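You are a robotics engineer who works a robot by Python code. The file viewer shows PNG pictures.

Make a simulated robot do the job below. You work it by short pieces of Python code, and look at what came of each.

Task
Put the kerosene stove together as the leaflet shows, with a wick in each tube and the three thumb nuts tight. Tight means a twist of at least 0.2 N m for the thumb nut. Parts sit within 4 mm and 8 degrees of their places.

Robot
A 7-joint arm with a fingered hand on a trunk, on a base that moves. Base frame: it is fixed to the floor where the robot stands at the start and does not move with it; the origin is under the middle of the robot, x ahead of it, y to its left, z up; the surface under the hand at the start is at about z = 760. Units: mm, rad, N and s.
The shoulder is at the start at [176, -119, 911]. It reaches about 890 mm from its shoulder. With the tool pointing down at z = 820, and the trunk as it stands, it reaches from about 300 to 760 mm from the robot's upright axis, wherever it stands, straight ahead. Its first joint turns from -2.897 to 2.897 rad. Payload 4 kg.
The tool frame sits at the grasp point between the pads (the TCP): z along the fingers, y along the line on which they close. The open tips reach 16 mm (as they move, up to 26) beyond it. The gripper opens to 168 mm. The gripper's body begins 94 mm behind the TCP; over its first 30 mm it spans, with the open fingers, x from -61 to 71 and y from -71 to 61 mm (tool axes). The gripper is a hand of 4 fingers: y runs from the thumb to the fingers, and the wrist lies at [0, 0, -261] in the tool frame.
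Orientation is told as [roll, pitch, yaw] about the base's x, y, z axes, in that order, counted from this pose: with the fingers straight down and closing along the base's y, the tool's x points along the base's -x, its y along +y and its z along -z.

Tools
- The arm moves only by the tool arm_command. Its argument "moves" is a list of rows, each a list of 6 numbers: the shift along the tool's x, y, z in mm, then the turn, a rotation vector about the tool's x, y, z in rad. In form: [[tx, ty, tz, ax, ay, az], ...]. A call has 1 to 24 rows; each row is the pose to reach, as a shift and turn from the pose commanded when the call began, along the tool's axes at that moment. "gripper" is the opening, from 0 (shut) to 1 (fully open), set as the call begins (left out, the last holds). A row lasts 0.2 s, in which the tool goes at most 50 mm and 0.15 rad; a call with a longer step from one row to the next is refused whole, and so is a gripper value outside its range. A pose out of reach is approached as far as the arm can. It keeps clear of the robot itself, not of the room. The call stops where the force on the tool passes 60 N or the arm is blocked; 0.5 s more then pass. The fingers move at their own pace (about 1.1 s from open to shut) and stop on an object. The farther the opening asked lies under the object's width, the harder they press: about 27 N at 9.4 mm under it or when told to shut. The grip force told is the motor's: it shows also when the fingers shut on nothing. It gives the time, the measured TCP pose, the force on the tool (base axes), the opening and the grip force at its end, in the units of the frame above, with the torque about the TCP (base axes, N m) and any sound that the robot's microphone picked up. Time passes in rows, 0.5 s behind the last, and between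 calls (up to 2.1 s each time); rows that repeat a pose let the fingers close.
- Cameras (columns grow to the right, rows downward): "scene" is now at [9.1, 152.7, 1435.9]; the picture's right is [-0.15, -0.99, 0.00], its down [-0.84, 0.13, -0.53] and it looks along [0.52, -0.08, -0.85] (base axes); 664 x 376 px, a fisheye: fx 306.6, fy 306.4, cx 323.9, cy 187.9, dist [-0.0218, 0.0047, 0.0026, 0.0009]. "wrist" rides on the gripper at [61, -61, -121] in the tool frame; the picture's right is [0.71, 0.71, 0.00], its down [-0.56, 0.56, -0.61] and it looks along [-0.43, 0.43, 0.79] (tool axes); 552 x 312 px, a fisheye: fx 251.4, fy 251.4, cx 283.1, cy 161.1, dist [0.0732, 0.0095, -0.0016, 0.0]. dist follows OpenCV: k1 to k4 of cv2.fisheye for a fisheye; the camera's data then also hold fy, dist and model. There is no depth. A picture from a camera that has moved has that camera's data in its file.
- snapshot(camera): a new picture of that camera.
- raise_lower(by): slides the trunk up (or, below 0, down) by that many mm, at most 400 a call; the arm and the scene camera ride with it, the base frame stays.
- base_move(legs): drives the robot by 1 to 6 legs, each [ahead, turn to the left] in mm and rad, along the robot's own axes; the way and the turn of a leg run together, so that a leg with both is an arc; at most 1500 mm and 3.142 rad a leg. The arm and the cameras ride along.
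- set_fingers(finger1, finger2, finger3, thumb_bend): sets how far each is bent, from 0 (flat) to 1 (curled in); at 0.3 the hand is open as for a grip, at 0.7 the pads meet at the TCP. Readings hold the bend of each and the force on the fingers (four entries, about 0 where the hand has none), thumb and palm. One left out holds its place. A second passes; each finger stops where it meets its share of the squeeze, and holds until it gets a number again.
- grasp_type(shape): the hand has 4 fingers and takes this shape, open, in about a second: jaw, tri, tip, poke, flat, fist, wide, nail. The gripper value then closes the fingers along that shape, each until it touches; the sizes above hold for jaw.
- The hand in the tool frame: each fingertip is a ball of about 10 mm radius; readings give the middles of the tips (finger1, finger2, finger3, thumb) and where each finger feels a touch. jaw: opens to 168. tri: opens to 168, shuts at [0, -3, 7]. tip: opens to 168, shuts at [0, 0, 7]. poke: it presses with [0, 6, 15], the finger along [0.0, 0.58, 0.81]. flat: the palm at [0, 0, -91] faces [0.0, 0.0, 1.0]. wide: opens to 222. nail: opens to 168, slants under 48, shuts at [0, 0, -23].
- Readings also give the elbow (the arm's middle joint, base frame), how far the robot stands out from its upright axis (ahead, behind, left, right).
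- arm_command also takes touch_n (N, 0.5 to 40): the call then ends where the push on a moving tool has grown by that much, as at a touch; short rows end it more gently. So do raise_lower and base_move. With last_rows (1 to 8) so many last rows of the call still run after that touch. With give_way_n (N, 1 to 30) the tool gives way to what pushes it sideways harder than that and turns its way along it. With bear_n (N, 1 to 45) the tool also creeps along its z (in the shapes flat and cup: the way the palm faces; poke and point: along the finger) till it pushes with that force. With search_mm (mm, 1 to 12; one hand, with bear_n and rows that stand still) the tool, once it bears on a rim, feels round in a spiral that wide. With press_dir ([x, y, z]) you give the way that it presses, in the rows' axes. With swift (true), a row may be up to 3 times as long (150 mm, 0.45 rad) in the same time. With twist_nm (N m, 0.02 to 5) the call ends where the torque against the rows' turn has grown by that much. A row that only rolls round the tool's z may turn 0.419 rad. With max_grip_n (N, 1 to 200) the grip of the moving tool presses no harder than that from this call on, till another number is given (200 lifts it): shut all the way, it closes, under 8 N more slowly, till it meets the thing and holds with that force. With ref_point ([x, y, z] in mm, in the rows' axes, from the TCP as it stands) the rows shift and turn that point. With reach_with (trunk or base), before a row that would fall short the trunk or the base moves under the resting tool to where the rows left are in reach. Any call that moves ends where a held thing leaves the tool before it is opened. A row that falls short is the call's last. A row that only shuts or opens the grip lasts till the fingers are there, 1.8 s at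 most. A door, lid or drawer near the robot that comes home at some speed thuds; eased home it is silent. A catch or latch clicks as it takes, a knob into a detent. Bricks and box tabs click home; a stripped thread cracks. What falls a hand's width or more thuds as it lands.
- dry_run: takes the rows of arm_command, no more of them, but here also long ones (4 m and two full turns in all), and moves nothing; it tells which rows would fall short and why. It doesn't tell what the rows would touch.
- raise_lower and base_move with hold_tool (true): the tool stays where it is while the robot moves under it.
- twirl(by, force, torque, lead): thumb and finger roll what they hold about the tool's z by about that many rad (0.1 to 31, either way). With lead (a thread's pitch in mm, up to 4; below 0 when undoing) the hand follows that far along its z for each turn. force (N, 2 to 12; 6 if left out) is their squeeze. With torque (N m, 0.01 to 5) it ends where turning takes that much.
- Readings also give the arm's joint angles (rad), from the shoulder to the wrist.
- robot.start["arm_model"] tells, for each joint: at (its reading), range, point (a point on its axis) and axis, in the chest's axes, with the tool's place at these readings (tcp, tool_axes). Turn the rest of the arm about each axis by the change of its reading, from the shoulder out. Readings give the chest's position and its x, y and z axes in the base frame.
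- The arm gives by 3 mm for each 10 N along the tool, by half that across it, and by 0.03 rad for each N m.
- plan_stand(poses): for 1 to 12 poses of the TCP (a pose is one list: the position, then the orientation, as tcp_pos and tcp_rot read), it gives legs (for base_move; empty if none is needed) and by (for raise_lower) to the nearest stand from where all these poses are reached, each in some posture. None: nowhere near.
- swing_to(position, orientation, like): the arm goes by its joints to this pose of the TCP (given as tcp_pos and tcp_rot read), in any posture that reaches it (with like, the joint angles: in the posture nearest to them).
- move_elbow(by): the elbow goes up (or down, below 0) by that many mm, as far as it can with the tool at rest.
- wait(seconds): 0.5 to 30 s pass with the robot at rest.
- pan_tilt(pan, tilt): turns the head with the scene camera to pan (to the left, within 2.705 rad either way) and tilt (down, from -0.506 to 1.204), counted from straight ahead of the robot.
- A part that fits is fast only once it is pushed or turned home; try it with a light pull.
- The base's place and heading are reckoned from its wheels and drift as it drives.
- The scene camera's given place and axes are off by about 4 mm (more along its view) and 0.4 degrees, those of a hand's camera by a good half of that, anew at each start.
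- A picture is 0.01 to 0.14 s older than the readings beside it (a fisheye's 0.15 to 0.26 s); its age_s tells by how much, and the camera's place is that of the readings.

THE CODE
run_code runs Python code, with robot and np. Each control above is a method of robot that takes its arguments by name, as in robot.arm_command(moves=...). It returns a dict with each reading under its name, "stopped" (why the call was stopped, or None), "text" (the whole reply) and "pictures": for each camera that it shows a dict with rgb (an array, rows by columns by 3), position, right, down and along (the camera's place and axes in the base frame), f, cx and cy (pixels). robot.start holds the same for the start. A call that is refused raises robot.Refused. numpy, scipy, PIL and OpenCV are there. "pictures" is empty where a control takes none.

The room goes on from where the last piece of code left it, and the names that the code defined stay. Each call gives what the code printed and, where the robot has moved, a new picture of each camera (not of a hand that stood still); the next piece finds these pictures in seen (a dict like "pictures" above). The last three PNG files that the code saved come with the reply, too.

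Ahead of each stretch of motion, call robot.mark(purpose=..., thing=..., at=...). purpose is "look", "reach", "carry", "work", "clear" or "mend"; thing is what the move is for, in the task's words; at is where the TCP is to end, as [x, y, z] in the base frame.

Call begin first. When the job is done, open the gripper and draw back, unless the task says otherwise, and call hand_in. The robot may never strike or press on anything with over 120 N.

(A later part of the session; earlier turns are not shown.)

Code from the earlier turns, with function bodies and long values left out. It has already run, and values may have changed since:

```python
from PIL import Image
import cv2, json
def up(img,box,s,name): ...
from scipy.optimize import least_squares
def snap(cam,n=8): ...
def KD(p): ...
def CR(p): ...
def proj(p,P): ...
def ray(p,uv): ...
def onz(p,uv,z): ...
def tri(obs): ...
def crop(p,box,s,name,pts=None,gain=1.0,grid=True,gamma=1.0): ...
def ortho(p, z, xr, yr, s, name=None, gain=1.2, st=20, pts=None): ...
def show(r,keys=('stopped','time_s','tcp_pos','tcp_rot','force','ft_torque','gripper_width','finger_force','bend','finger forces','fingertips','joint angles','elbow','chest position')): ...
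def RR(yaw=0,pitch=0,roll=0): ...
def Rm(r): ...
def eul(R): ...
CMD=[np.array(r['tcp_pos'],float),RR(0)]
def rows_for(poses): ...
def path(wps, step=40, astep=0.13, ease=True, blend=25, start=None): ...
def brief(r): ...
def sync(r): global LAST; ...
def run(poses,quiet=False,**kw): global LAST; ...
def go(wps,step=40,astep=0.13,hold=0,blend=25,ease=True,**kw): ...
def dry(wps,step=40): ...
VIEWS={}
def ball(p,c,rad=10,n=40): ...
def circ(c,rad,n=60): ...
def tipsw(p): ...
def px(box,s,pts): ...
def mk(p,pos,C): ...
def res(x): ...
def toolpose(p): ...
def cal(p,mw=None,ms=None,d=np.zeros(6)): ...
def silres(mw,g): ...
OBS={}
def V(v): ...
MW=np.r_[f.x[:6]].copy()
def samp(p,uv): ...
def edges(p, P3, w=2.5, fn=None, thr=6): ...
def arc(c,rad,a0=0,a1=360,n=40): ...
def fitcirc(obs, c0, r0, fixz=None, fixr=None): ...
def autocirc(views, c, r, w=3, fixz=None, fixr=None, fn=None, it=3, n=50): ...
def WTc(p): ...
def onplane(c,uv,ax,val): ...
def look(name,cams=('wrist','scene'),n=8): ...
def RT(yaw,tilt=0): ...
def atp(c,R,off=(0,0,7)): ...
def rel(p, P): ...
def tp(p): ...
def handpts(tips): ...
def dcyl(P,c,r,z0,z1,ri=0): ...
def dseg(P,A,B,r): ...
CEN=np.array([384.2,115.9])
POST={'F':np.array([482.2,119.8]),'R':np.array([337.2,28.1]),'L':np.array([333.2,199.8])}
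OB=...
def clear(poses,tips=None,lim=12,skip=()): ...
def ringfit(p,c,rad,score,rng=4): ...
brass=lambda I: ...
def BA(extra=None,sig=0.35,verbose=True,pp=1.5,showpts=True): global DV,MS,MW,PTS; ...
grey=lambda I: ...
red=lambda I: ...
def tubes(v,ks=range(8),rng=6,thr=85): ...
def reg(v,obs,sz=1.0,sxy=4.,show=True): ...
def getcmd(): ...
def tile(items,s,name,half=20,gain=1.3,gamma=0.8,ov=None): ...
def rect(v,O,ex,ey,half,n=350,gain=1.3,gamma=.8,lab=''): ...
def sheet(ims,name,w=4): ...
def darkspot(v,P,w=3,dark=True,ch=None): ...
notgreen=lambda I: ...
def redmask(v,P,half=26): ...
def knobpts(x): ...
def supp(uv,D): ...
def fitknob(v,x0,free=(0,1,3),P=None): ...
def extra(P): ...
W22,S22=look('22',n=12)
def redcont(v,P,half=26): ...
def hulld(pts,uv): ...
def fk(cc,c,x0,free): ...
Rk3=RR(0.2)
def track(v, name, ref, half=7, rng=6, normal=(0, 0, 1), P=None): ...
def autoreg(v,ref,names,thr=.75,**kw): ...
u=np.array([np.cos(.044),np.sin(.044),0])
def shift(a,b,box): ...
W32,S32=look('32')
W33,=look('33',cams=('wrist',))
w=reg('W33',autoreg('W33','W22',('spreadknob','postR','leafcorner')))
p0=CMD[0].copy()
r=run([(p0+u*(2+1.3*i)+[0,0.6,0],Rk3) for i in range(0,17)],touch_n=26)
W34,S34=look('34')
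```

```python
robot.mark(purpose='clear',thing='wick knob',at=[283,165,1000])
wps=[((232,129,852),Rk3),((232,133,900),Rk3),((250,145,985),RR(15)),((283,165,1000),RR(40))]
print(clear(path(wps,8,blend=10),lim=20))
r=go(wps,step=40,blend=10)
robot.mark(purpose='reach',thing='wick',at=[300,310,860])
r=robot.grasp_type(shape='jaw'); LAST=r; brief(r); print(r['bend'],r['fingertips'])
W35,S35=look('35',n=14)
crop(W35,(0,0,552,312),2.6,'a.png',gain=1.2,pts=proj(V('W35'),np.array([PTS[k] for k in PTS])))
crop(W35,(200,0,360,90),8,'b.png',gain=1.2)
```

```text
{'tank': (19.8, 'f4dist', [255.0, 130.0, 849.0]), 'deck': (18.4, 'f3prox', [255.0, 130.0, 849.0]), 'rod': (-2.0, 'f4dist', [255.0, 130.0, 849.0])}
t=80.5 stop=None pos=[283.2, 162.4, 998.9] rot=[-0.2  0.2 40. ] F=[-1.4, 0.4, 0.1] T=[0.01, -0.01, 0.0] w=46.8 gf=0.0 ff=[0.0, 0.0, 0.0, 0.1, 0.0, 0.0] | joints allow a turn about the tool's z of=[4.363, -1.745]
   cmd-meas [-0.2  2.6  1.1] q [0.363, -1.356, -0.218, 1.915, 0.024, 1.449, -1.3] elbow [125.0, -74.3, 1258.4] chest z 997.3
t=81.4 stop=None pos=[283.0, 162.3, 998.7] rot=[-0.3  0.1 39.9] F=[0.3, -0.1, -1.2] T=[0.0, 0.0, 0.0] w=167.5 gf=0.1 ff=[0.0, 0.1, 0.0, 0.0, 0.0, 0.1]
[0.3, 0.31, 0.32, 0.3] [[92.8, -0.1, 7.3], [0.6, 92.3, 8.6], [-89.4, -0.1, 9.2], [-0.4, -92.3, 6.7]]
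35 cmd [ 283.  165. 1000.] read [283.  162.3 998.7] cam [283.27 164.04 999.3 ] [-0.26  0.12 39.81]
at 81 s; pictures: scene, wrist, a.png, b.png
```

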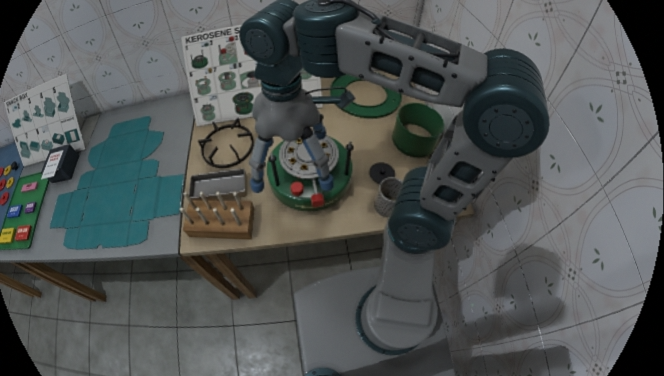

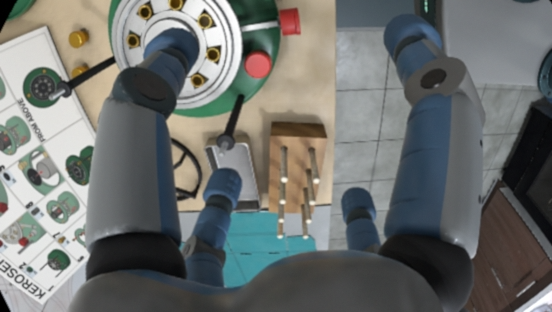

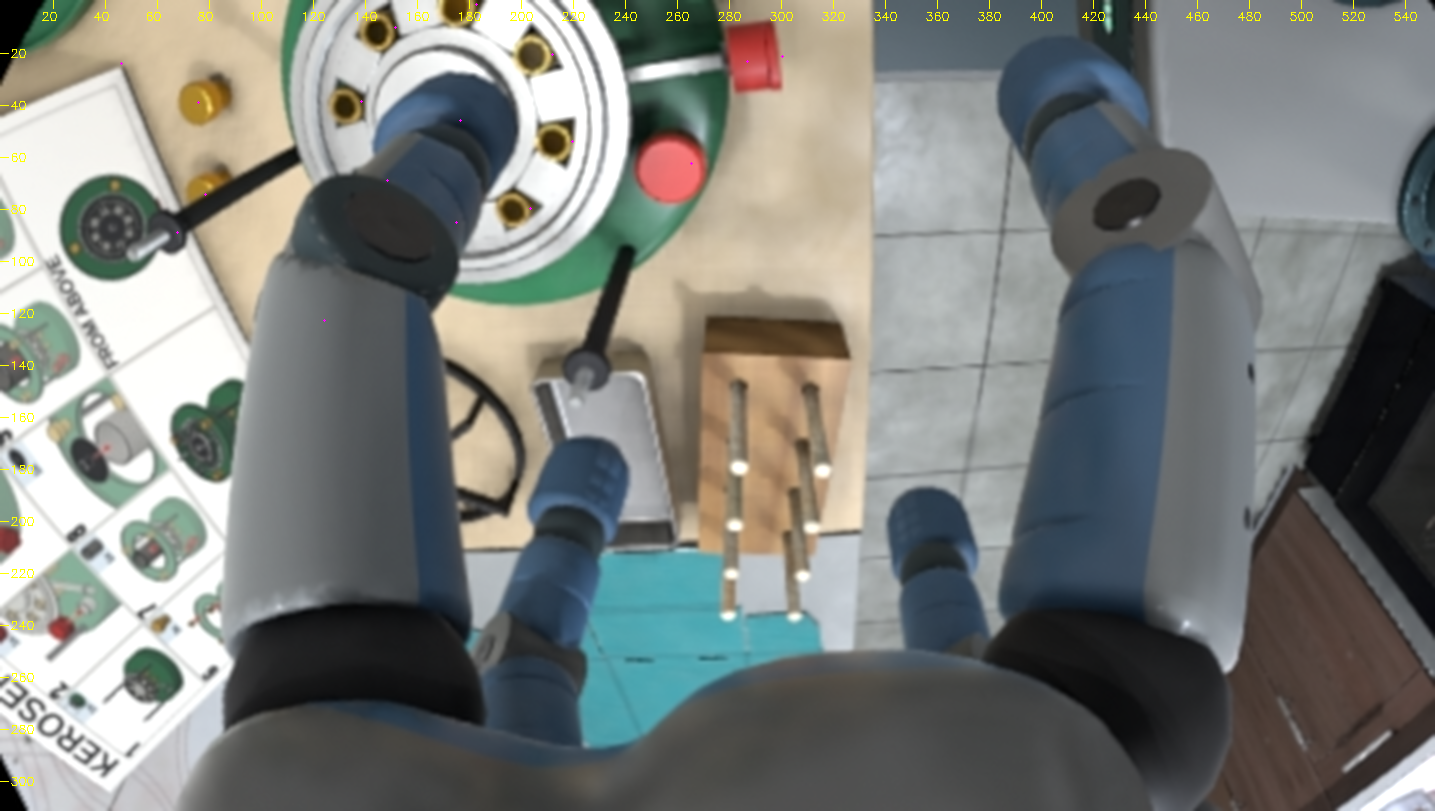

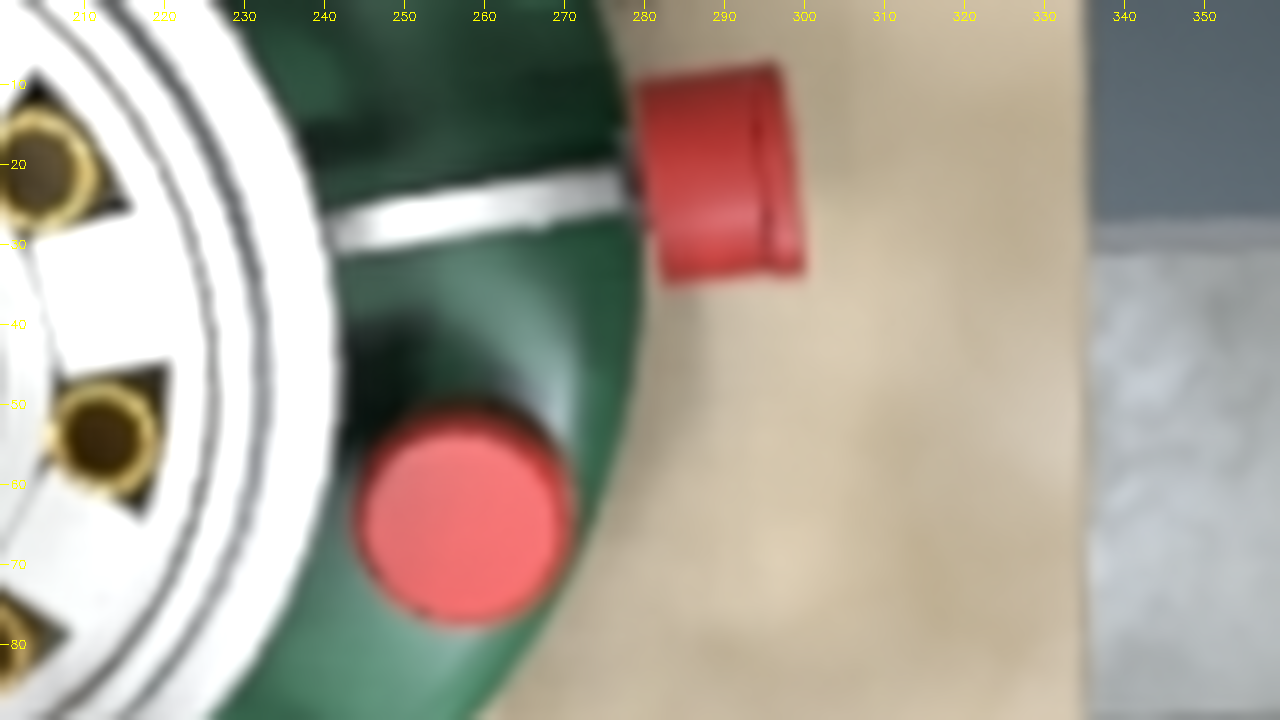

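```python
W35=look('35',cams=('wrist',),n=30)[0]
o={'nutB':(75.8,39.0),'leafcorner':(46.3,24.7)}
w35=reg('W35',o,sxy=1.5)
TL,e=tri([(V('S0'),np.array((175.8,48.3))),(w35,np.array((41.7,303.8)))]); print(TL,e)
BL=onz(V('S0'),(193.2,142.6),768.5); BR=PTS['leafcorner']; print(BL,BR)
ex=(BR-BL); Wd=np.linalg.norm(ex); ex/=Wd; ey=BL-TL; ey-=ex*(ey@ex); Hd=np.linalg.norm(ey); ey/=Hd; print(Wd,Hd,ey); LEAF=(BL-ey*Hd,ex,ey,Wd,Hd)
def leaf(v,box,s,name,gain=1.0,gamma=1.3):
    O,ex,ey,Wd,Hd=LEAF; A,B=np.meshgrid(np.arange(box[0],box[2],1/s),np.arange(box[1],box[3],1/s)); P=O+A[...,None]*ex+B[...,None]*ey
    uv=proj(V(v),P).astype(np.float32); im=cv2.remap(VIEWS[v]['f32'],uv[...,0],uv[...,1],cv2.INTER_LANCZOS4)
    Image.fromarray(np.clip(255*(np.clip(im*gain,0,255)/255)**gamma,0,255).astype(np.uint8)).save(name)
leaf('W35',(0,0,Wd,Hd),3.2,'a.png')
crop(W35,(262,115,335,245),9,'b.png',gain=1.1)
crop(S35,(175,180,260,245),14,'c.png',gain=1.3)
```

```text
35 cmd [ 283.  165. 1000.] read [283.  162.3 998.7] cam [283.27 164.04 999.3 ] [-0.26  0.12 39.81]
W35 d [-0.16 -0.24  0.01 -0.07  0.12 -0.34] tool [283.1  163.8  999.31] true-cmd [ 0.1  -1.2  -0.69] res {'nutB': [-0.0, 0.3], 'leafcorner': [0.0, -0.3]}
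[ 779.01  458.12 1028.73] [array([ 0.07, -0.11]), array([ 0.22, -0.03])]
[637.58 459.4  768.5 ] [648.27  44.16 768.17]
415.38284670423633 296.1412056650873 [-0.48 -0.01 -0.88]
at 81 s; pictures: a.png, b.png, c.png
```

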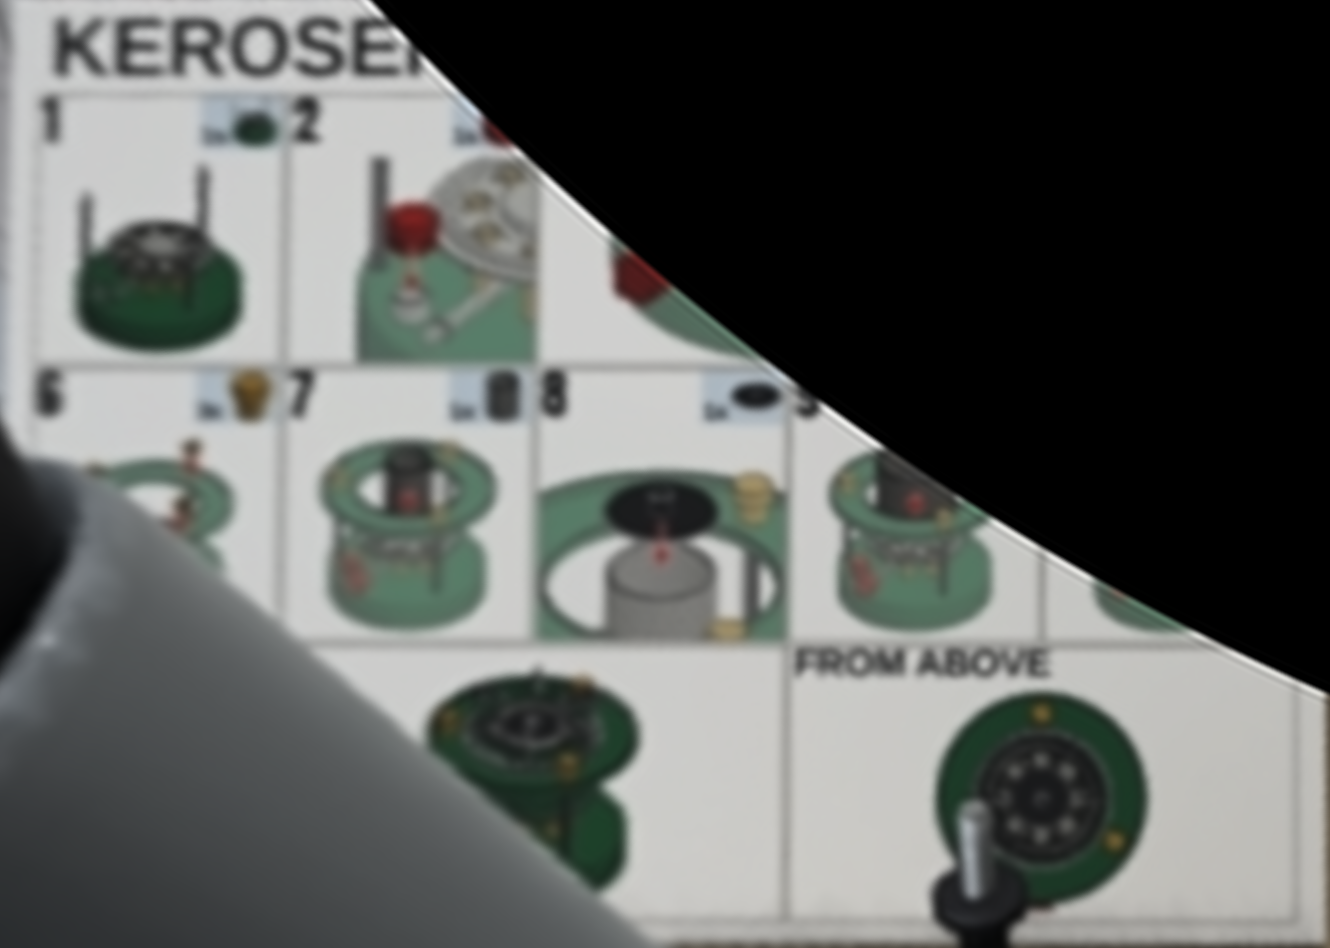

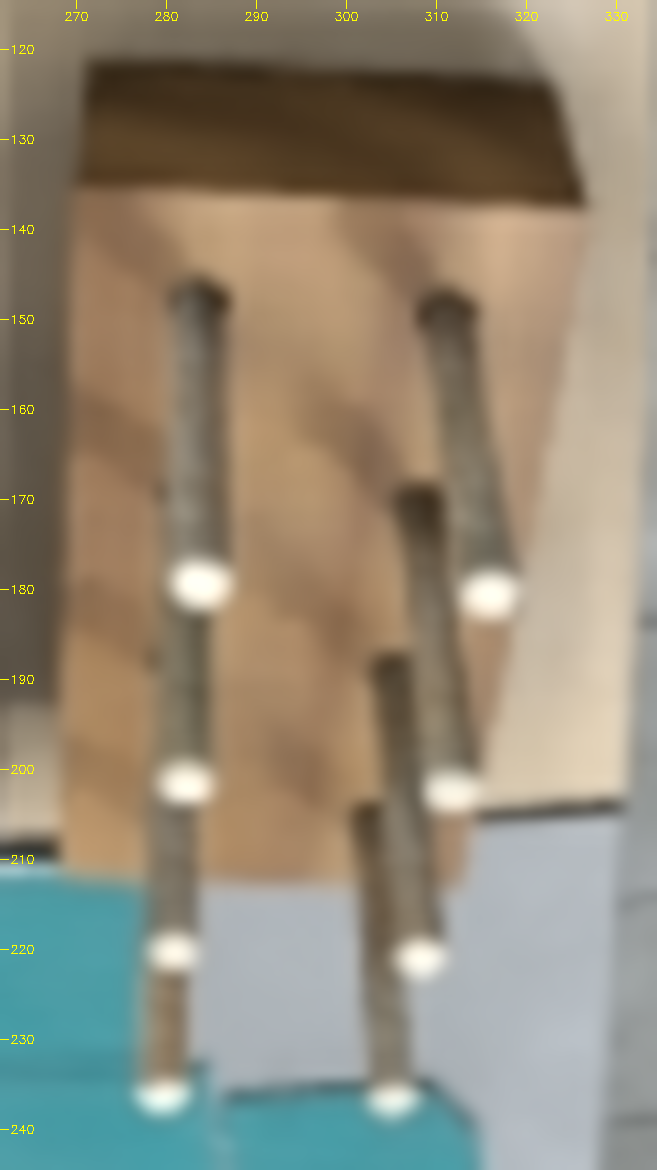

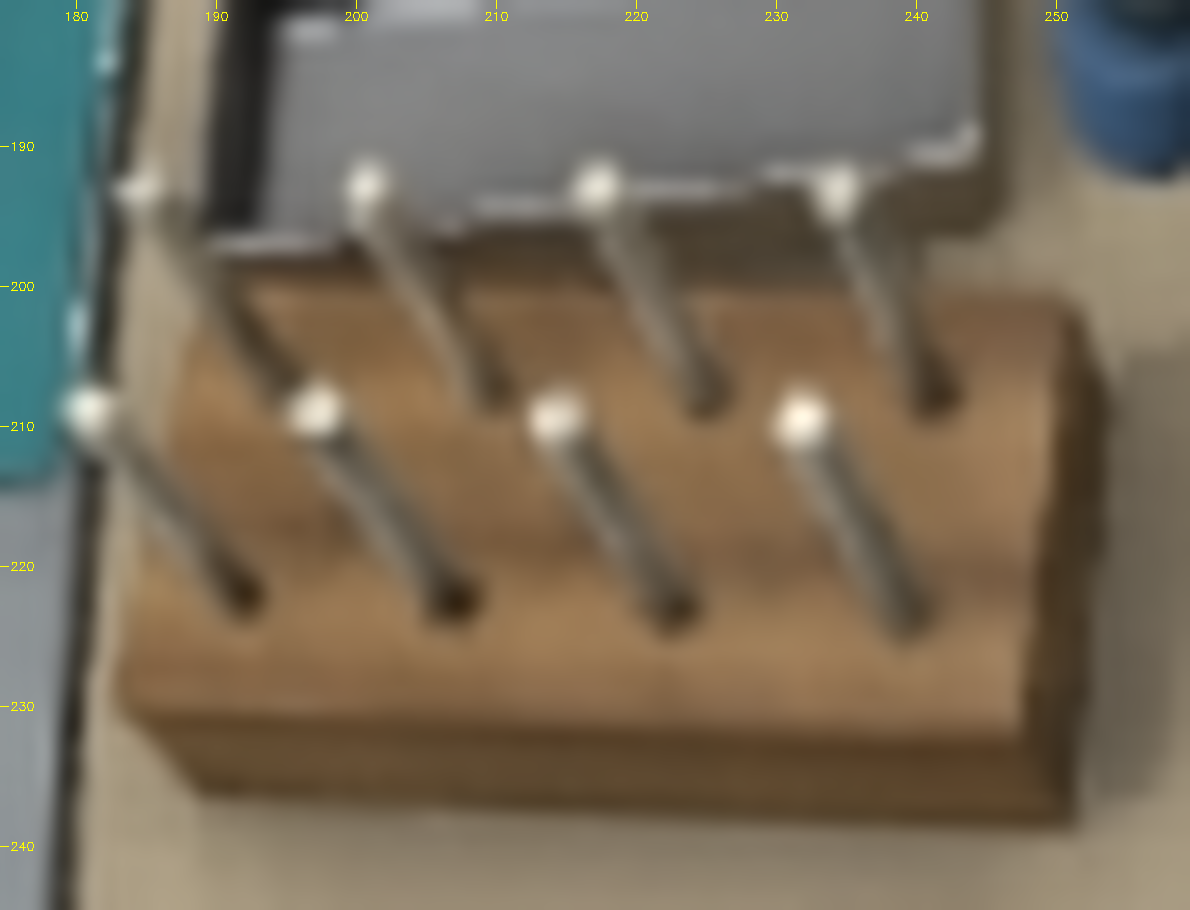

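```python
STOVE=['t%d'%i for i in range(8)]+['burner','postR','postF','neck','rodcol','rodend']
PTS0={k:v.copy() for k,v in PTS.items()}
names=['B0','B1','B2','B3','A0','A1','A2','A3']
a0=px((170,130),8,[(514,754),(366,752),(226,748),(92,744),(496,903),(345,897),(201,891),(63,883)])
a1=px((175,180),14,[(838,190),(598,187),(367,187),(138,190),(803,419),(556,418),(315,412),(90,411)])
a2=px((262,115),9,[(201,585),(186,783),(173,951),(162,1096),(490,595),(452,792),(420,958),(392,1100)])
for i,k in enumerate(names): OBS[k]={'S0':tuple(a0[i]),'S35':tuple(a1[i]),'W35':tuple(a2[i])}
for k in ('B0','A0','B1'):
    X=tri([(V(v),np.array(u_)) for v,u_ in OBS[k].items()])[0]
    for v in ('W17','W18'): OBS[k][v]=darkspot(v,X,5,dark=False)
OBS['nutB']['W35']=(75.8,39.0); OBS['leafcorner']['W35']=(46.3,24.7)
OBS['h1']['S35']=darkspot('S35',PTS['h1'],2,ch=notgreen); OBS['spreadknob']['S35']=darkspot('S35',PTS['spreadknob'],2,dark=False) if False else tuple(track('S35','spreadknob','S0',half=4,rng=2)[0])
OBS['nutC']['S35']=tuple(track('S35','nutC','S0',half=5,rng=2)[0])
BA(extra)
w35=V('W35'); s35=V('S35')
for k,uv in (('B0',(201,300)),('A0',(448,312))):
    d=ray(w35,px((262,115),9,[uv])[0]); t=(PTS[k][1]-w35['position'][1])/d[1]; print(k,'foot',w35['position']+d*t)
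print('dia',np.linalg.norm(PTS['B0']-w35['position'])*(60/9)/251.4)
```

```text
MW [-1.02  2.42  0.69] [-0.07  0.19  0.04] MS [ -2.22  -4.12 -11.27] [-0.36  0.58 -0.4 ] g [97.41  5.03 12.11]
S0 d [-0.02  0.15  0.18] [-0.    0.   -0.02]  rms 0.24 [('nutC', [0.9, 0.5])]
S35 d [ 0.04 -0.12 -0.1 ] [-0.   -0.    0.02]  rms 1.22 [('nutC', [-2.8, -3.5]), ('h1', [-2.2, 2.6])]
W0 d [-0.63  0.71  1.  ] [ 0.02  0.   -0.03]  rms 0.17 []
W10 d [ 0.53 -0.07 -0.63] [ 0.01  0.03 -0.02] ('true-cmd', array([-0.18,  0.73, -0.46])) rms 0.12 []
W11 d [ 2.42 -0.96 -0.05] [ 0.01  0.05 -0.03] ('true-cmd', array([ 1.51, -0.08,  0.92])) rms 0.26 []
W12 d [ 1.93 -0.36 -0.49] [0.02 0.02 0.03] ('true-cmd', array([ 0.27, -0.7 , -0.09])) rms 0.17 []
W14 d [1.03 0.83 0.08] [ 0.02 -0.01 -0.01] ('true-cmd', array([-0.04, -1.76, -0.74])) rms 0.2 []
W17 d [0.17 1.89 0.65] [0.12 0.04 0.01] ('true-cmd', array([ 0.73,  0.85, -0.38])) rms 0.08 []
W18 d [ 1.01  0.6  -0.23] [-0.03 -0.01 -0.08] ('true-cmd', array([-0.64, -0.26, -0.05])) rms 0.08 []
W19 d [-0.47  0.75  0.2 ] [ 0.   -0.    0.05] ('true-cmd', array([-0.49, -1.87, -0.06])) rms 0.09 []
W22 d [ 0.51  0.73 -0.69] [ 0.04 -0.01  0.  ] ('true-cmd', array([-0.96, -1.26,  2.49])) rms 0.25 []
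W35 d [-1.64 -0.52  0.24] [-0.07 -0.05  0.08] ('true-cmd', array([-1.37, -1.48, -0.46])) rms 0.07 []
W4 d [3.11 0.34 0.48] [ 0.06 -0.03 -0.04] ('true-cmd', array([-1.02,  1.25, -1.97])) rms 0.24 []
W5 d [0.24 0.49 0.6 ] [ 0.01 -0.01  0.07] ('true-cmd', array([-2.14,  0.01, -0.41])) rms 0.07 []
W8 d [0.09 0.53 0.51] [-0.14 -0.05 -0.02] ('true-cmd', array([-4.17,  2.86, -0.42])) rms 0.27 []
{'cap': [489.1, -54.4, 777.8], 'nutB': [581.3, 84.2, 785.8], 'nutA': [603.3, 137.4, 785.7], 'nutC': [552.2, 233.2, 785.7], 'spreadknob': [367.4, -78.3, 784.4], 'h1': [652.6, -30.0, 766.6], 'h2': [660.9, -202.4, 766.5], 'h3': [805.9, -108.8, 766.5], 'burner': [384.8, 118.7, 871.4], 'postR': [339.7, 31.1, 927.7], 'postF': [485.0, 123.6, 928.2], 'leafcorner': [649.1, 44.7, 767.8], 't0': [427.6, 103.3, 866.2], 't1': [404.1, 78.5, 866.2], 't2': [370.2, 77.6, 866.2], 't3': [345.1, 101.0, 866.2], 't4': [343.7, 135.0, 866.5], 't5': [367.1, 160.1, 866.2], 't6': [401.1, 161.2, 866.3], 't7': [426.6, 137.9, 866.0], 'neck': [301.7, 157.7, 837.0], 'rodcol': [273.6, 115.4, 842.1], 'rodend': [259.5, 114.8, 842.2], 'B0': [290.8, 296.9, 878.6], 'B1': [296.7, 338.2, 878.6], 'B2': [302.6, 379.3, 878.4], 'B3': [308.5, 421.6, 877.8], 'A0': [249.3, 302.4, 878.9], 'A1': [255.4, 343.9, 878.6], 'A2': [261.2, 385.5, 878.3], 'A3': [267.0, 427.1, 877.9]}
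B0 foot [290.61 296.89 807.04]
A0 foot [249.18 302.41 807.8 ]
dia 8.611614425311167
at 81 s; pictures: none, as the robot has not moved
```

```python
OBS['nutC'].pop('S35'); OBS['h1'].pop('S35')
BA(extra,verbose=False); w35=V('W35'); s35=V('S35')
T0=np.array([PTS['t%d'%i] for i in range(8)]); c0=T0.mean(0); an=np.arctan2(*(T0-c0)[:,1::-1].T); th0=np.angle(np.mean(np.exp(8j*an)))/8
print(c0,np.linalg.norm((T0-c0)[:,:2],axis=1),np.degrees(an),np.degrees(th0))
for k in('postR','postF','rodend','neck'): d=PTS[k]-c0; print(k,np.hypot(*d[:2]),np.degrees(np.arctan2(d[1],d[0])),PTS[k][2])
RTUBE=np.linalg.norm((T0-c0)[:,:2],axis=1).mean(); ZT=c0[2]
def stove(x,y,th):
    P={}
    for i in range(8): a_=th+np.radians(-22.5-45*i); P['t%d'%i]=np.array([x+RTUBE*np.cos(a_),y+RTUBE*np.sin(a_),ZT])
    for k,a_ in (('postF',0),('postL',120),('postR',240)): a_=th+np.radians(a_); P[k]=np.array([x+99*np.cos(a_),y+99*np.sin(a_),927.8])
    return P
def tubepix(c,P,rng=4):
    return ringfit(c,P,6.2,brass,rng)
Pn=stove(c0[0]+7,c0[1]+1,np.radians(2.6)); obs={}
for k in Pn:
    if k[0]=='t':
        u_,s_=tubepix(w35,Pn[k],5); print(k,u_,round(s_),onz(w35,u_,ZT))
        if s_>100 and u_[1]>9: obs[k]=u_
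s=least_squares(lambda x:np.concatenate([proj(w35,stove(*x)[k])-obs[k] for k in obs]),[c0[0]+7,c0[1],.045],loss='cauchy',f_scale=.5); ST=s.x; print(ST,np.degrees(ST[2]),s.fun)
Pn=stove(*ST)
tile([('W35',Pn['postL']),('W35',Pn['postF']),('S35',Pn['postL']),('S35',Pn['postR'])],350,'a.png',half=25,ov=np.vstack([circ(Pn[k],9,24) for k in('postL','postF','postR')]+[circ(Pn[k]+[0,0,21],3,10) for k in('postL','postF','postR')]))
crop(W35,(100,0,290,130),7,'b.png',pts=proj(w35,np.vstack([circ(Pn['t%d'%i],7,16) for i in range(8)]+[circ([ST[0],ST[1],ZT],r_,90) for r_ in (72,)])))
```

```text
[385.73 119.46 866.48] [44.88 44.71 44.52 44.55 44.8  44.82 44.6  44.92] [ -20.96  -65.72 -110.37 -155.71  159.56  114.44   69.75   24.42] -20.57269671226856
postR 99.45049126920262 -117.53042290599042 927.9301530138034
postF 99.35061621187317 2.5027707398049777 928.3794642393476
rodend 126.24060129649492 -177.94723341120184 842.6184151737784
neck 92.37892085431979 155.4535875696794 837.4250477097033
t0 [132.2  40.6] 124 [433.76 103.34 866.48]
t1 [144.36  11.8 ] 139 [410.68  77.97 866.48]
t2 [174.92   2.5 ] 133 [376.25  76.44 866.48]
t3 [204.18  20.92] 149 [350.83  99.57 866.48]
t4 [212.38  54.22] 140 [349.33 133.88 866.48]
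t5 [196.7   80.36] 133 [372.7  159.3  866.48]
t6 [154.01  89.88] 5 [426.46 162.28 866.48]
t7 [145.32  81.28] 6 [433.71 150.47 866.48]
[391.55 118.57   0.04] 2.5626352060184647 [ 0.14 -0.04  0.19  0.06 -0.17  0.11 -0.15 -0.01  0.05 -0.18]
at 81 s; pictures: a.png, b.png
```

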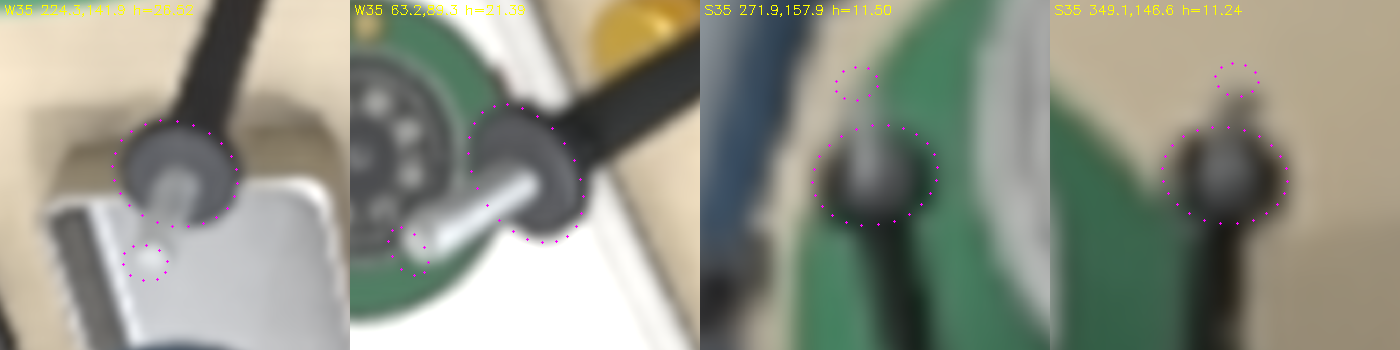

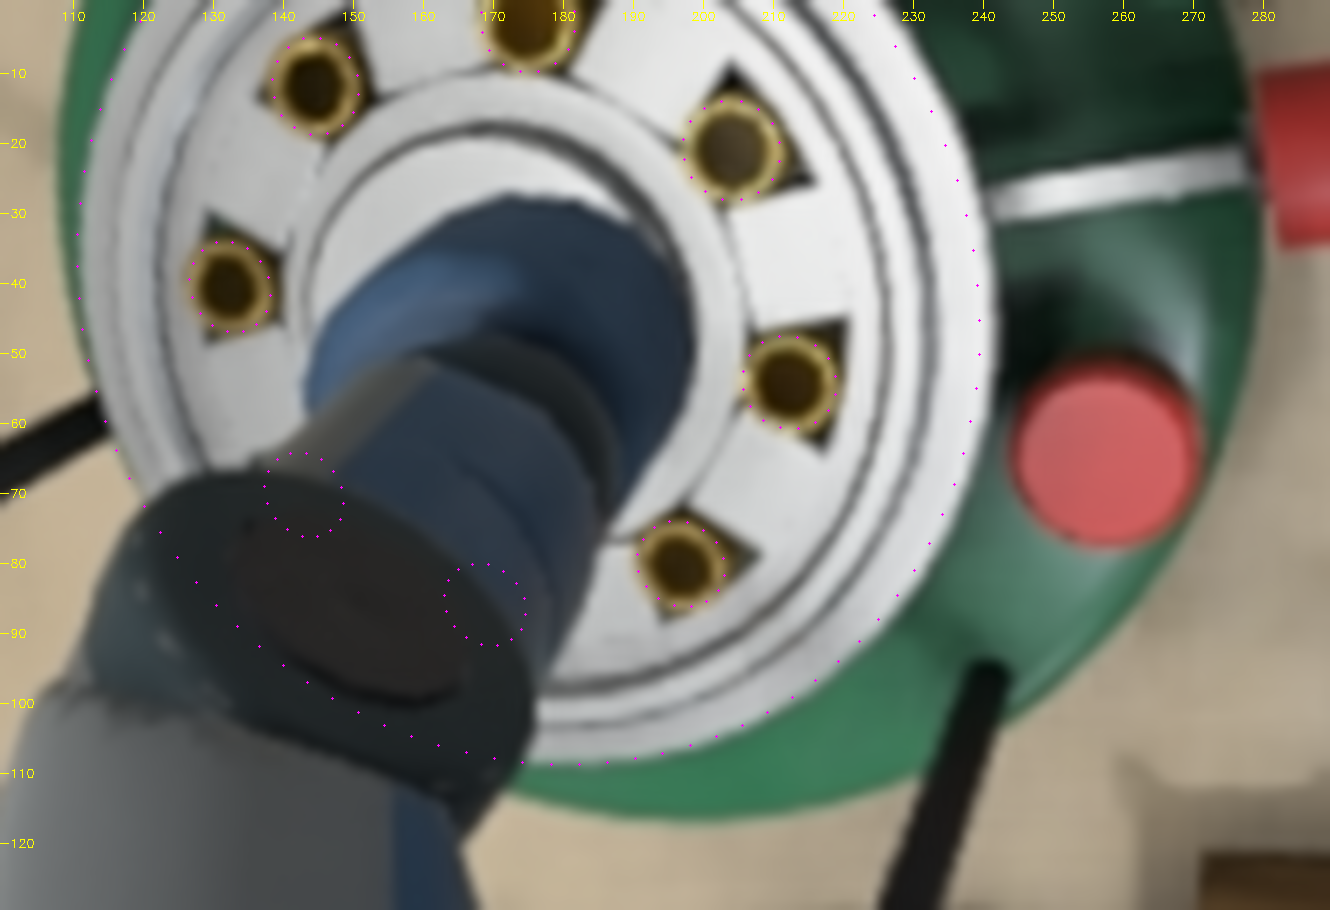

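```python
def setstove(x):
    global ST,CEN
    ST=np.array(x); CEN=ST[:2].copy(); P=stove(*ST); PTS.update(P)
    for k in 'FLR': POST[k]=P['post'+k][:2]
setstove(ST)
for k in ('burner','neck','rodcol','rodend'): PTS[k]=PTS[k]+np.r_[ST[:2]-c0[:2],0]
OB['rod']=lambda P:np.minimum(dseg(P,PTS['rodcol']+[55,2.4,0],PTS['rodend'],3.2),dseg(P,PTS['rodcol']-[7,0,0],PTS['rodcol']-[12,0,0],16))
for k in POST:
    OB['post'+k]=lambda P,k=k:np.minimum(np.minimum(dcyl(P,POST[k],4.5,800,925),dcyl(P,POST[k],9,922,928)),dcyl(P,POST[k],3,925,948))
WICK={k:PTS[k].copy() for k in names}; INRACK=set(names); INTUBE=set()
OB['wicks']=lambda P:np.min([dcyl(P,WICK[k],4,770,878.5) for k in INRACK]+[dcyl(P,PTS[k],4,800,880) for k in INTUBE]+[np.full(len(P),99.)],axis=0)
def jawtips(r_): return [[r_,0,7],[0,r_,7],[-r_,0,7],[0,-r_,7]]
print(MW)
for i in range(8):
    print(i,[(y,min([v_[0] for v_ in clear([(np.r_[PTS['t%d'%i][:2],898],RR(y))],jawtips(20),lim=40,skip=('deck','boss','wicks','tank','rod')).values()]+[40])) for y in (0,10,20,30,40,50,60,70)])
Rw=RR(30); k='B0'
robot.mark(purpose='reach',thing='wick',at=[291,297,877])
r=go([((290,270,1000),Rw),(np.r_[WICK[k][:2],960],Rw),(np.r_[WICK[k][:2],910],Rw)],step=36,blend=20,hold=2,gripper=0.2); print(r['fingertips'])
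W36,=look('36',cams=('wrist',))
crop(W36,(0,0,552,312),2.6,'a.png',gain=1.2,pts=proj(V('W36'),np.array([PTS[k] for k in PTS])))
```

```text
[-1.18  2.48  0.48 -0.    0.    0.  ]
0 [(0, -0.9), (10, -8.6), (20, -14.3), (30, -7.6), (40, 0.7), (50, 9.6), (60, 18.1), (70, 16.6)]
1 [(0, 27.4), (10, 18.1), (20, 10.0), (30, 4.8), (40, 4.1), (50, 8.4), (60, 15.9), (70, 25.0)]
2 [(0, 9.1), (10, 17.1), (20, 11.5), (30, 3.2), (40, -5.5), (50, -13.7), (60, -13.7), (70, -8.1)]
3 [(0, -5.1), (10, 0.7), (20, 8.8), (30, 17.9), (40, 26.9), (50, 19.3), (60, 10.2), (70, 1.8)]
4 [(0, -2.4), (10, -6.2), (20, -1.7), (30, 5.7), (40, 14.6), (50, 23.8), (60, 22.6), (70, 13.4)]
5 [(0, 13.3), (10, 5.1), (20, -3.6), (30, -12.1), (40, -13.7), (50, -9.9), (60, -1.3), (70, 7.3)]
6 [(0, 22.5), (10, 31.9), (20, 29.8), (30, 20.4), (40, 12.0), (50, 5.8), (60, 3.8), (70, 6.9)]
7 [(0, -5.3), (10, 3.5), (20, 12.3), (30, 20.6), (40, 14.1), (50, 5.4), (60, -3.6), (70, -9.9)]
t=83.8 stop=None pos=[291.0, 293.5, 909.8] rot=[ 0.   0.2 30. ] F=[-0.2, -0.6, -0.1] T=[0.04, 0.02, -0.04] w=35.4 gf=0.0 ff=[0.1, 0.0, 0.0, 0.0, 0.0, 0.1] | mean force=[0.2, 0.37, 0.13] | joints allow a turn about the tool's z of=[4.014, -1.92]
   cmd-meas [-0.4   2.66  0.2 ] q [0.227, -1.374, 0.185, 1.778, -0.003, 1.178, -0.944] elbow [175.0, 39.9, 1246.1] chest z 996.5
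[[24.9, 0.5, 5.2], [0.4, 26.3, 5.0], [-26.3, 0.0, 6.0], [-0.2, -24.3, 5.5]]
36 cmd [290.6  296.16 910.  ] read [291.  293.5 909.8] cam [289.28 293.44 908.7 ] [-0.03  0.07 29.9 ]
at 84 s; pictures: scene, wrist, a.png
```

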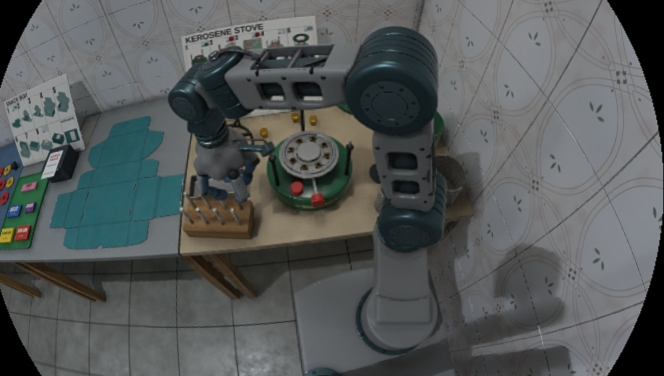

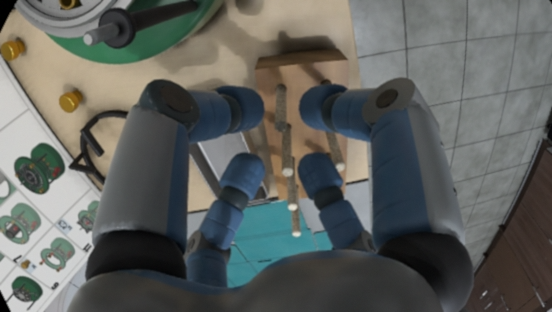

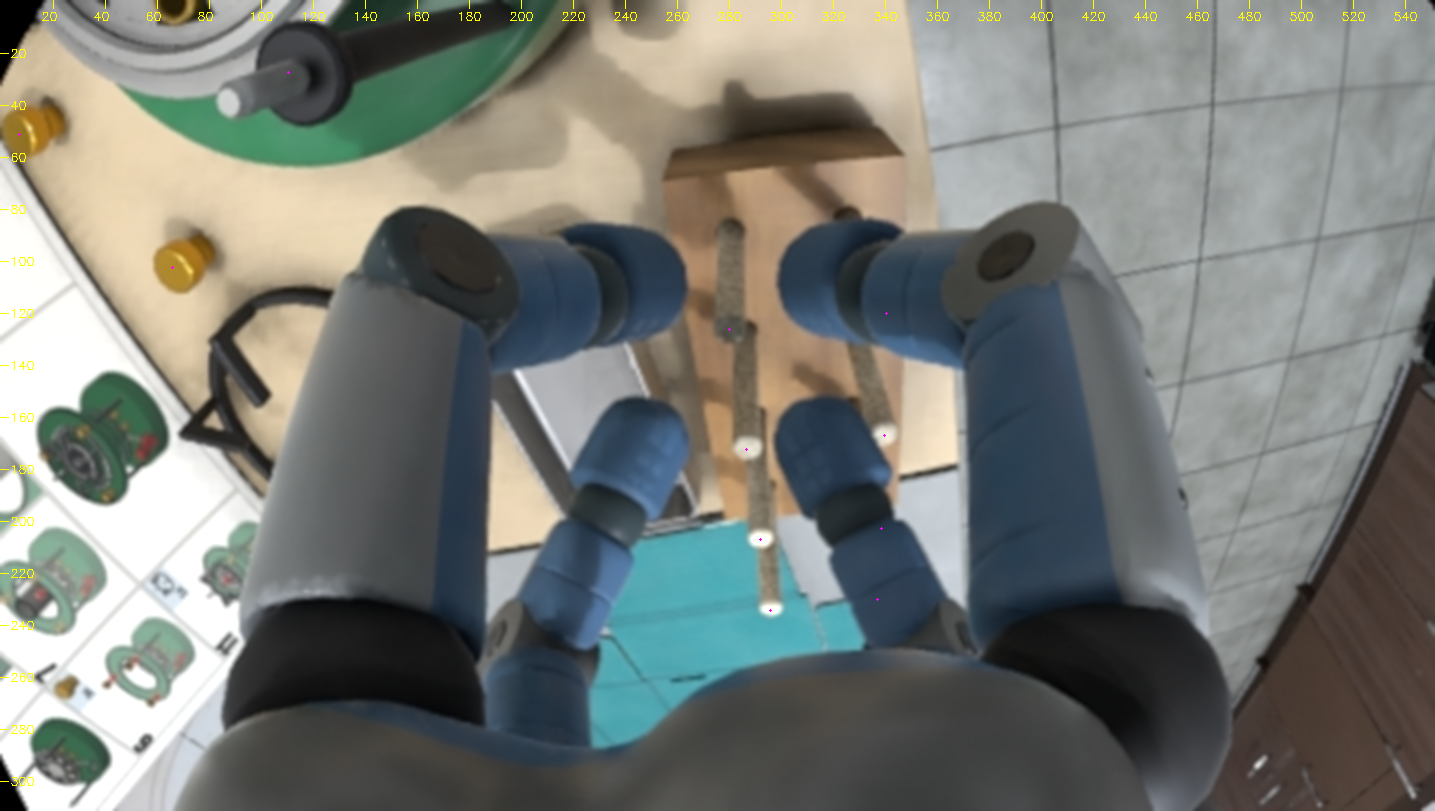

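```python
def wicktops(v,ks,w=6):
    o={}
    for k in ks:
        u0=proj(V(v),WICK[k]); u_=np.array(darkspot(v,WICK[k],w,dark=False))
        if np.linalg.norm(u_-u0)<5 and samp(VIEWS[v],u_[None]).mean()>190: o[k]=tuple(u_)
    return o
o=wicktops('W36',('B1','B2','B3','A1')); w36=reg('W36',o)
d=WICK['B0'][:2]-tp(w36)[0][:2]; print(d)
tgt=np.r_[CMD[0][:2]+d,876.5]
r=go([(tgt+[0,0,18],Rw),(tgt,Rw)],step=14,blend=3)
r=run([(tgt,Rw)]*3,gripper=0.0,max_grip_n=8); print(r['bend'],r['fingertips'])
W37,=look('37',cams=('wrist',))
crop(W37,(190,60,370,240),6,'a.png',gain=1.3,pts=proj(V('W37'),np.array([PTS[k] for k in names])))
```

```text
W36 d [ 0.43 -0.09  0.14  0.37 -0.27  0.56] tool [289.71 293.35 908.84] true-cmd [-0.88 -2.81 -1.16] res {'B2': [0.2, 0.1], 'B3': [0.2, 0.3], 'A1': [-0.3, -0.3]}
[0.88 2.81]
t=84.9 stop=None pos=[291.8, 298.0, 876.6] rot=[ 0.   0.2 30. ] F=[0.3, 0.0, -1.3] T=[0.0, 0.01, 0.01] w=33.5 gf=0.0 ff=[0.1, 0.0, 0.0, 0.0, 0.0, 0.1] | joints allow a turn about the tool's z of=[4.014, -1.92]
   cmd-meas [-0.32  0.96 -0.1 ] q [0.23, -1.381, 0.239, 1.826, -0.002, 1.079, -0.941] elbow [182.4, 51.6, 1242.2] chest z 996.5
t=86.8 stop=None pos=[292.0, 298.2, 876.4] rot=[ 0.   0.2 30. ] F=[-0.6, 0.1, 0.9] T=[0.05, -0.01, 0.0] w=1.8 gf=5.8 ff=[5.4, 7.1, 6.0, 0.1, 7.2, 0.1] | mean force=[0.16, 0.06, 0.26] | touch=[[6.3, -0.2, 7.4], [-0.5, 5.4, 8.5], [-2.7, -0.3, 7.5], [1.5, -3.4, 6.5]] | joints allow a turn about the tool's z of=[4.014, -1.92]
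   cmd-meas [-0.52  0.76  0.1 ] q [0.23, -1.381, 0.239, 1.826, -0.002, 1.077, -0.941] elbow [182.4, 51.6, 1242.2] chest z 996.5
[0.68, 0.69, 0.69, 0.7] [[12.5, -0.1, 6.7], [0.2, 12.1, 7.1], [-9.9, -0.1, 6.8], [0.0, -11.0, 7.3]]
37 cmd [291.48 298.96 876.5 ] read [292.  298.2 876.4] cam [291.4  297.34 877.34] [-0.02  0.13 30.  ]
at 87 s; pictures: scene, wrist, a.png
```

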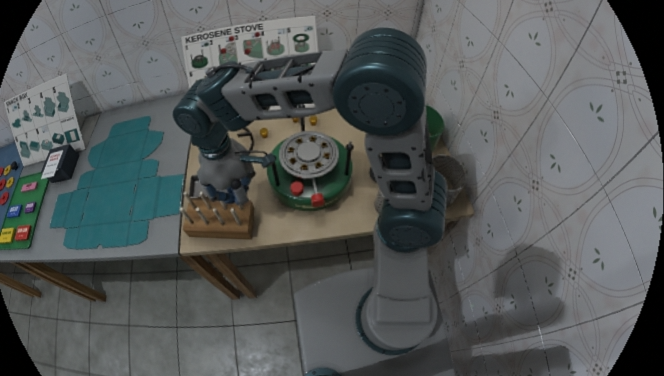

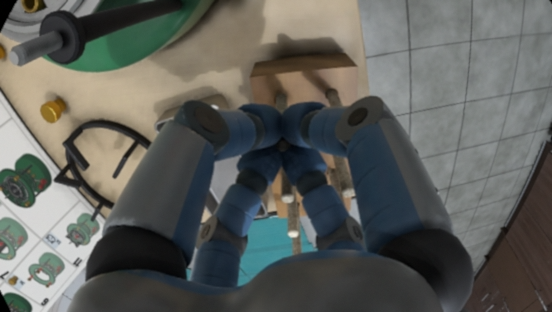

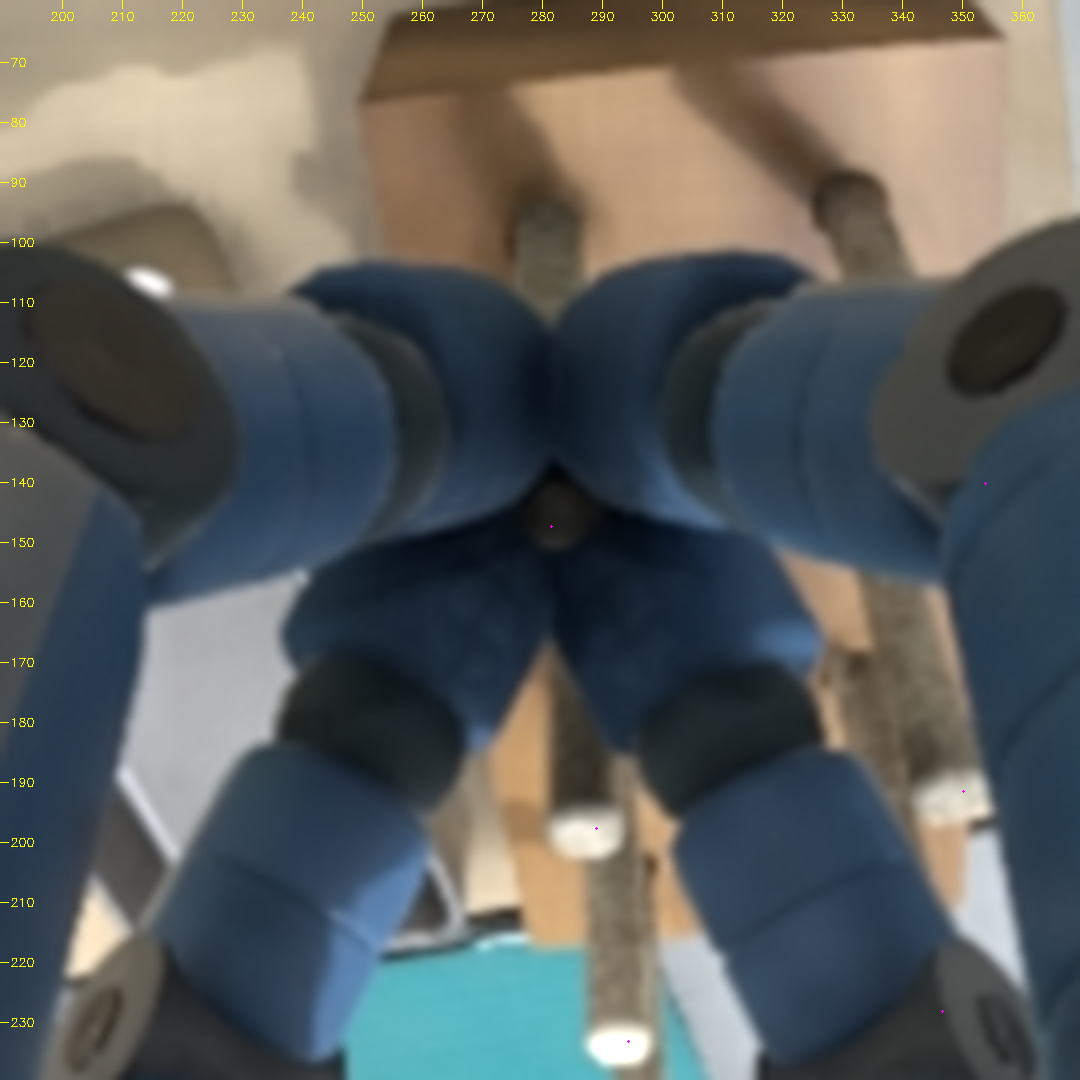

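```python
INRACK.discard('B0'); tk='t7'
robot.mark(purpose='carry',thing='wick',at=[float(PTS[tk][0]),float(PTS[tk][1]),900])
p0=CMD[0].copy()
wps=[(np.r_[p0[:2],1012],Rw),((372,228,1012),Rw),(np.r_[PTS[tk][:2],1008],Rw),(np.r_[PTS[tk][:2],1000],Rw)]
ps=path(wps,36,blend=14)
print(np.round([p for p,R in ps]))
r=run(ps+[ps[-1]]*2); print(r['fingertips'])
W38,S38=look('38',n=10)
crop(W38,(180,10,380,160),7,'a.png',gain=1.2,pts=proj(V('W38'),np.array([PTS['t%d'%i] for i in range(8)])))
crop(S38,(270,90,350,185),12,'b.png',gain=1.3,pts=proj(V('S38'),np.array([PTS['t%d'%i] for i in range(8)])))
```

```text
[[ 291.  299.  893.]
 [ 291.  299.  926.]
 [ 291.  299.  959.]
 [ 291.  299.  992.]
 [ 306.  286. 1012.]
 [ 331.  264. 1012.]
 [ 355.  243. 1012.]
 [ 378.  219. 1012.]
 [ 397.  191. 1010.]
 [ 415.  164. 1009.]
 [ 428.  143. 1007.]
 [ 432.  138. 1000.]]
t=89.7 stop=None pos=[431.5, 136.2, 999.5] rot=[ 0.1  0.2 30. ] F=[0.3, -0.2, -0.1] T=[0.0, 0.0, 0.01] w=2.9 gf=5.4 ff=[5.4, 7.2, 6.0, 0.1, 7.2, 0.0] | mean force=[0.16, -0.39, -0.58] | touch=[[6.2, 0.2, 7.3], [0.6, 4.5, 6.9], [-3.7, -0.4, 6.4], [0.9, -3.9, 7.0]] | joints allow a turn about the tool's z of=[4.712, -2.618]
   cmd-meas [0.57 1.32 0.5 ] q [0.424, -1.018, 0.147, 1.515, -0.014, 1.484, -1.485] elbow [191.4, -27.6, 1251.1] chest z 996.5
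[[12.5, -0.1, 6.7], [0.2, 12.1, 7.1], [-9.9, -0.1, 6.8], [0.0, -11.0, 7.3]]
38 cmd [ 432.07  137.52 1000.  ] read [431.5 136.2 999.5] cam [ 430.69  136.47 1000.24] [ 0.04  0.1  29.94]
at 90 s; pictures: scene, wrist, a.png, b.png
```

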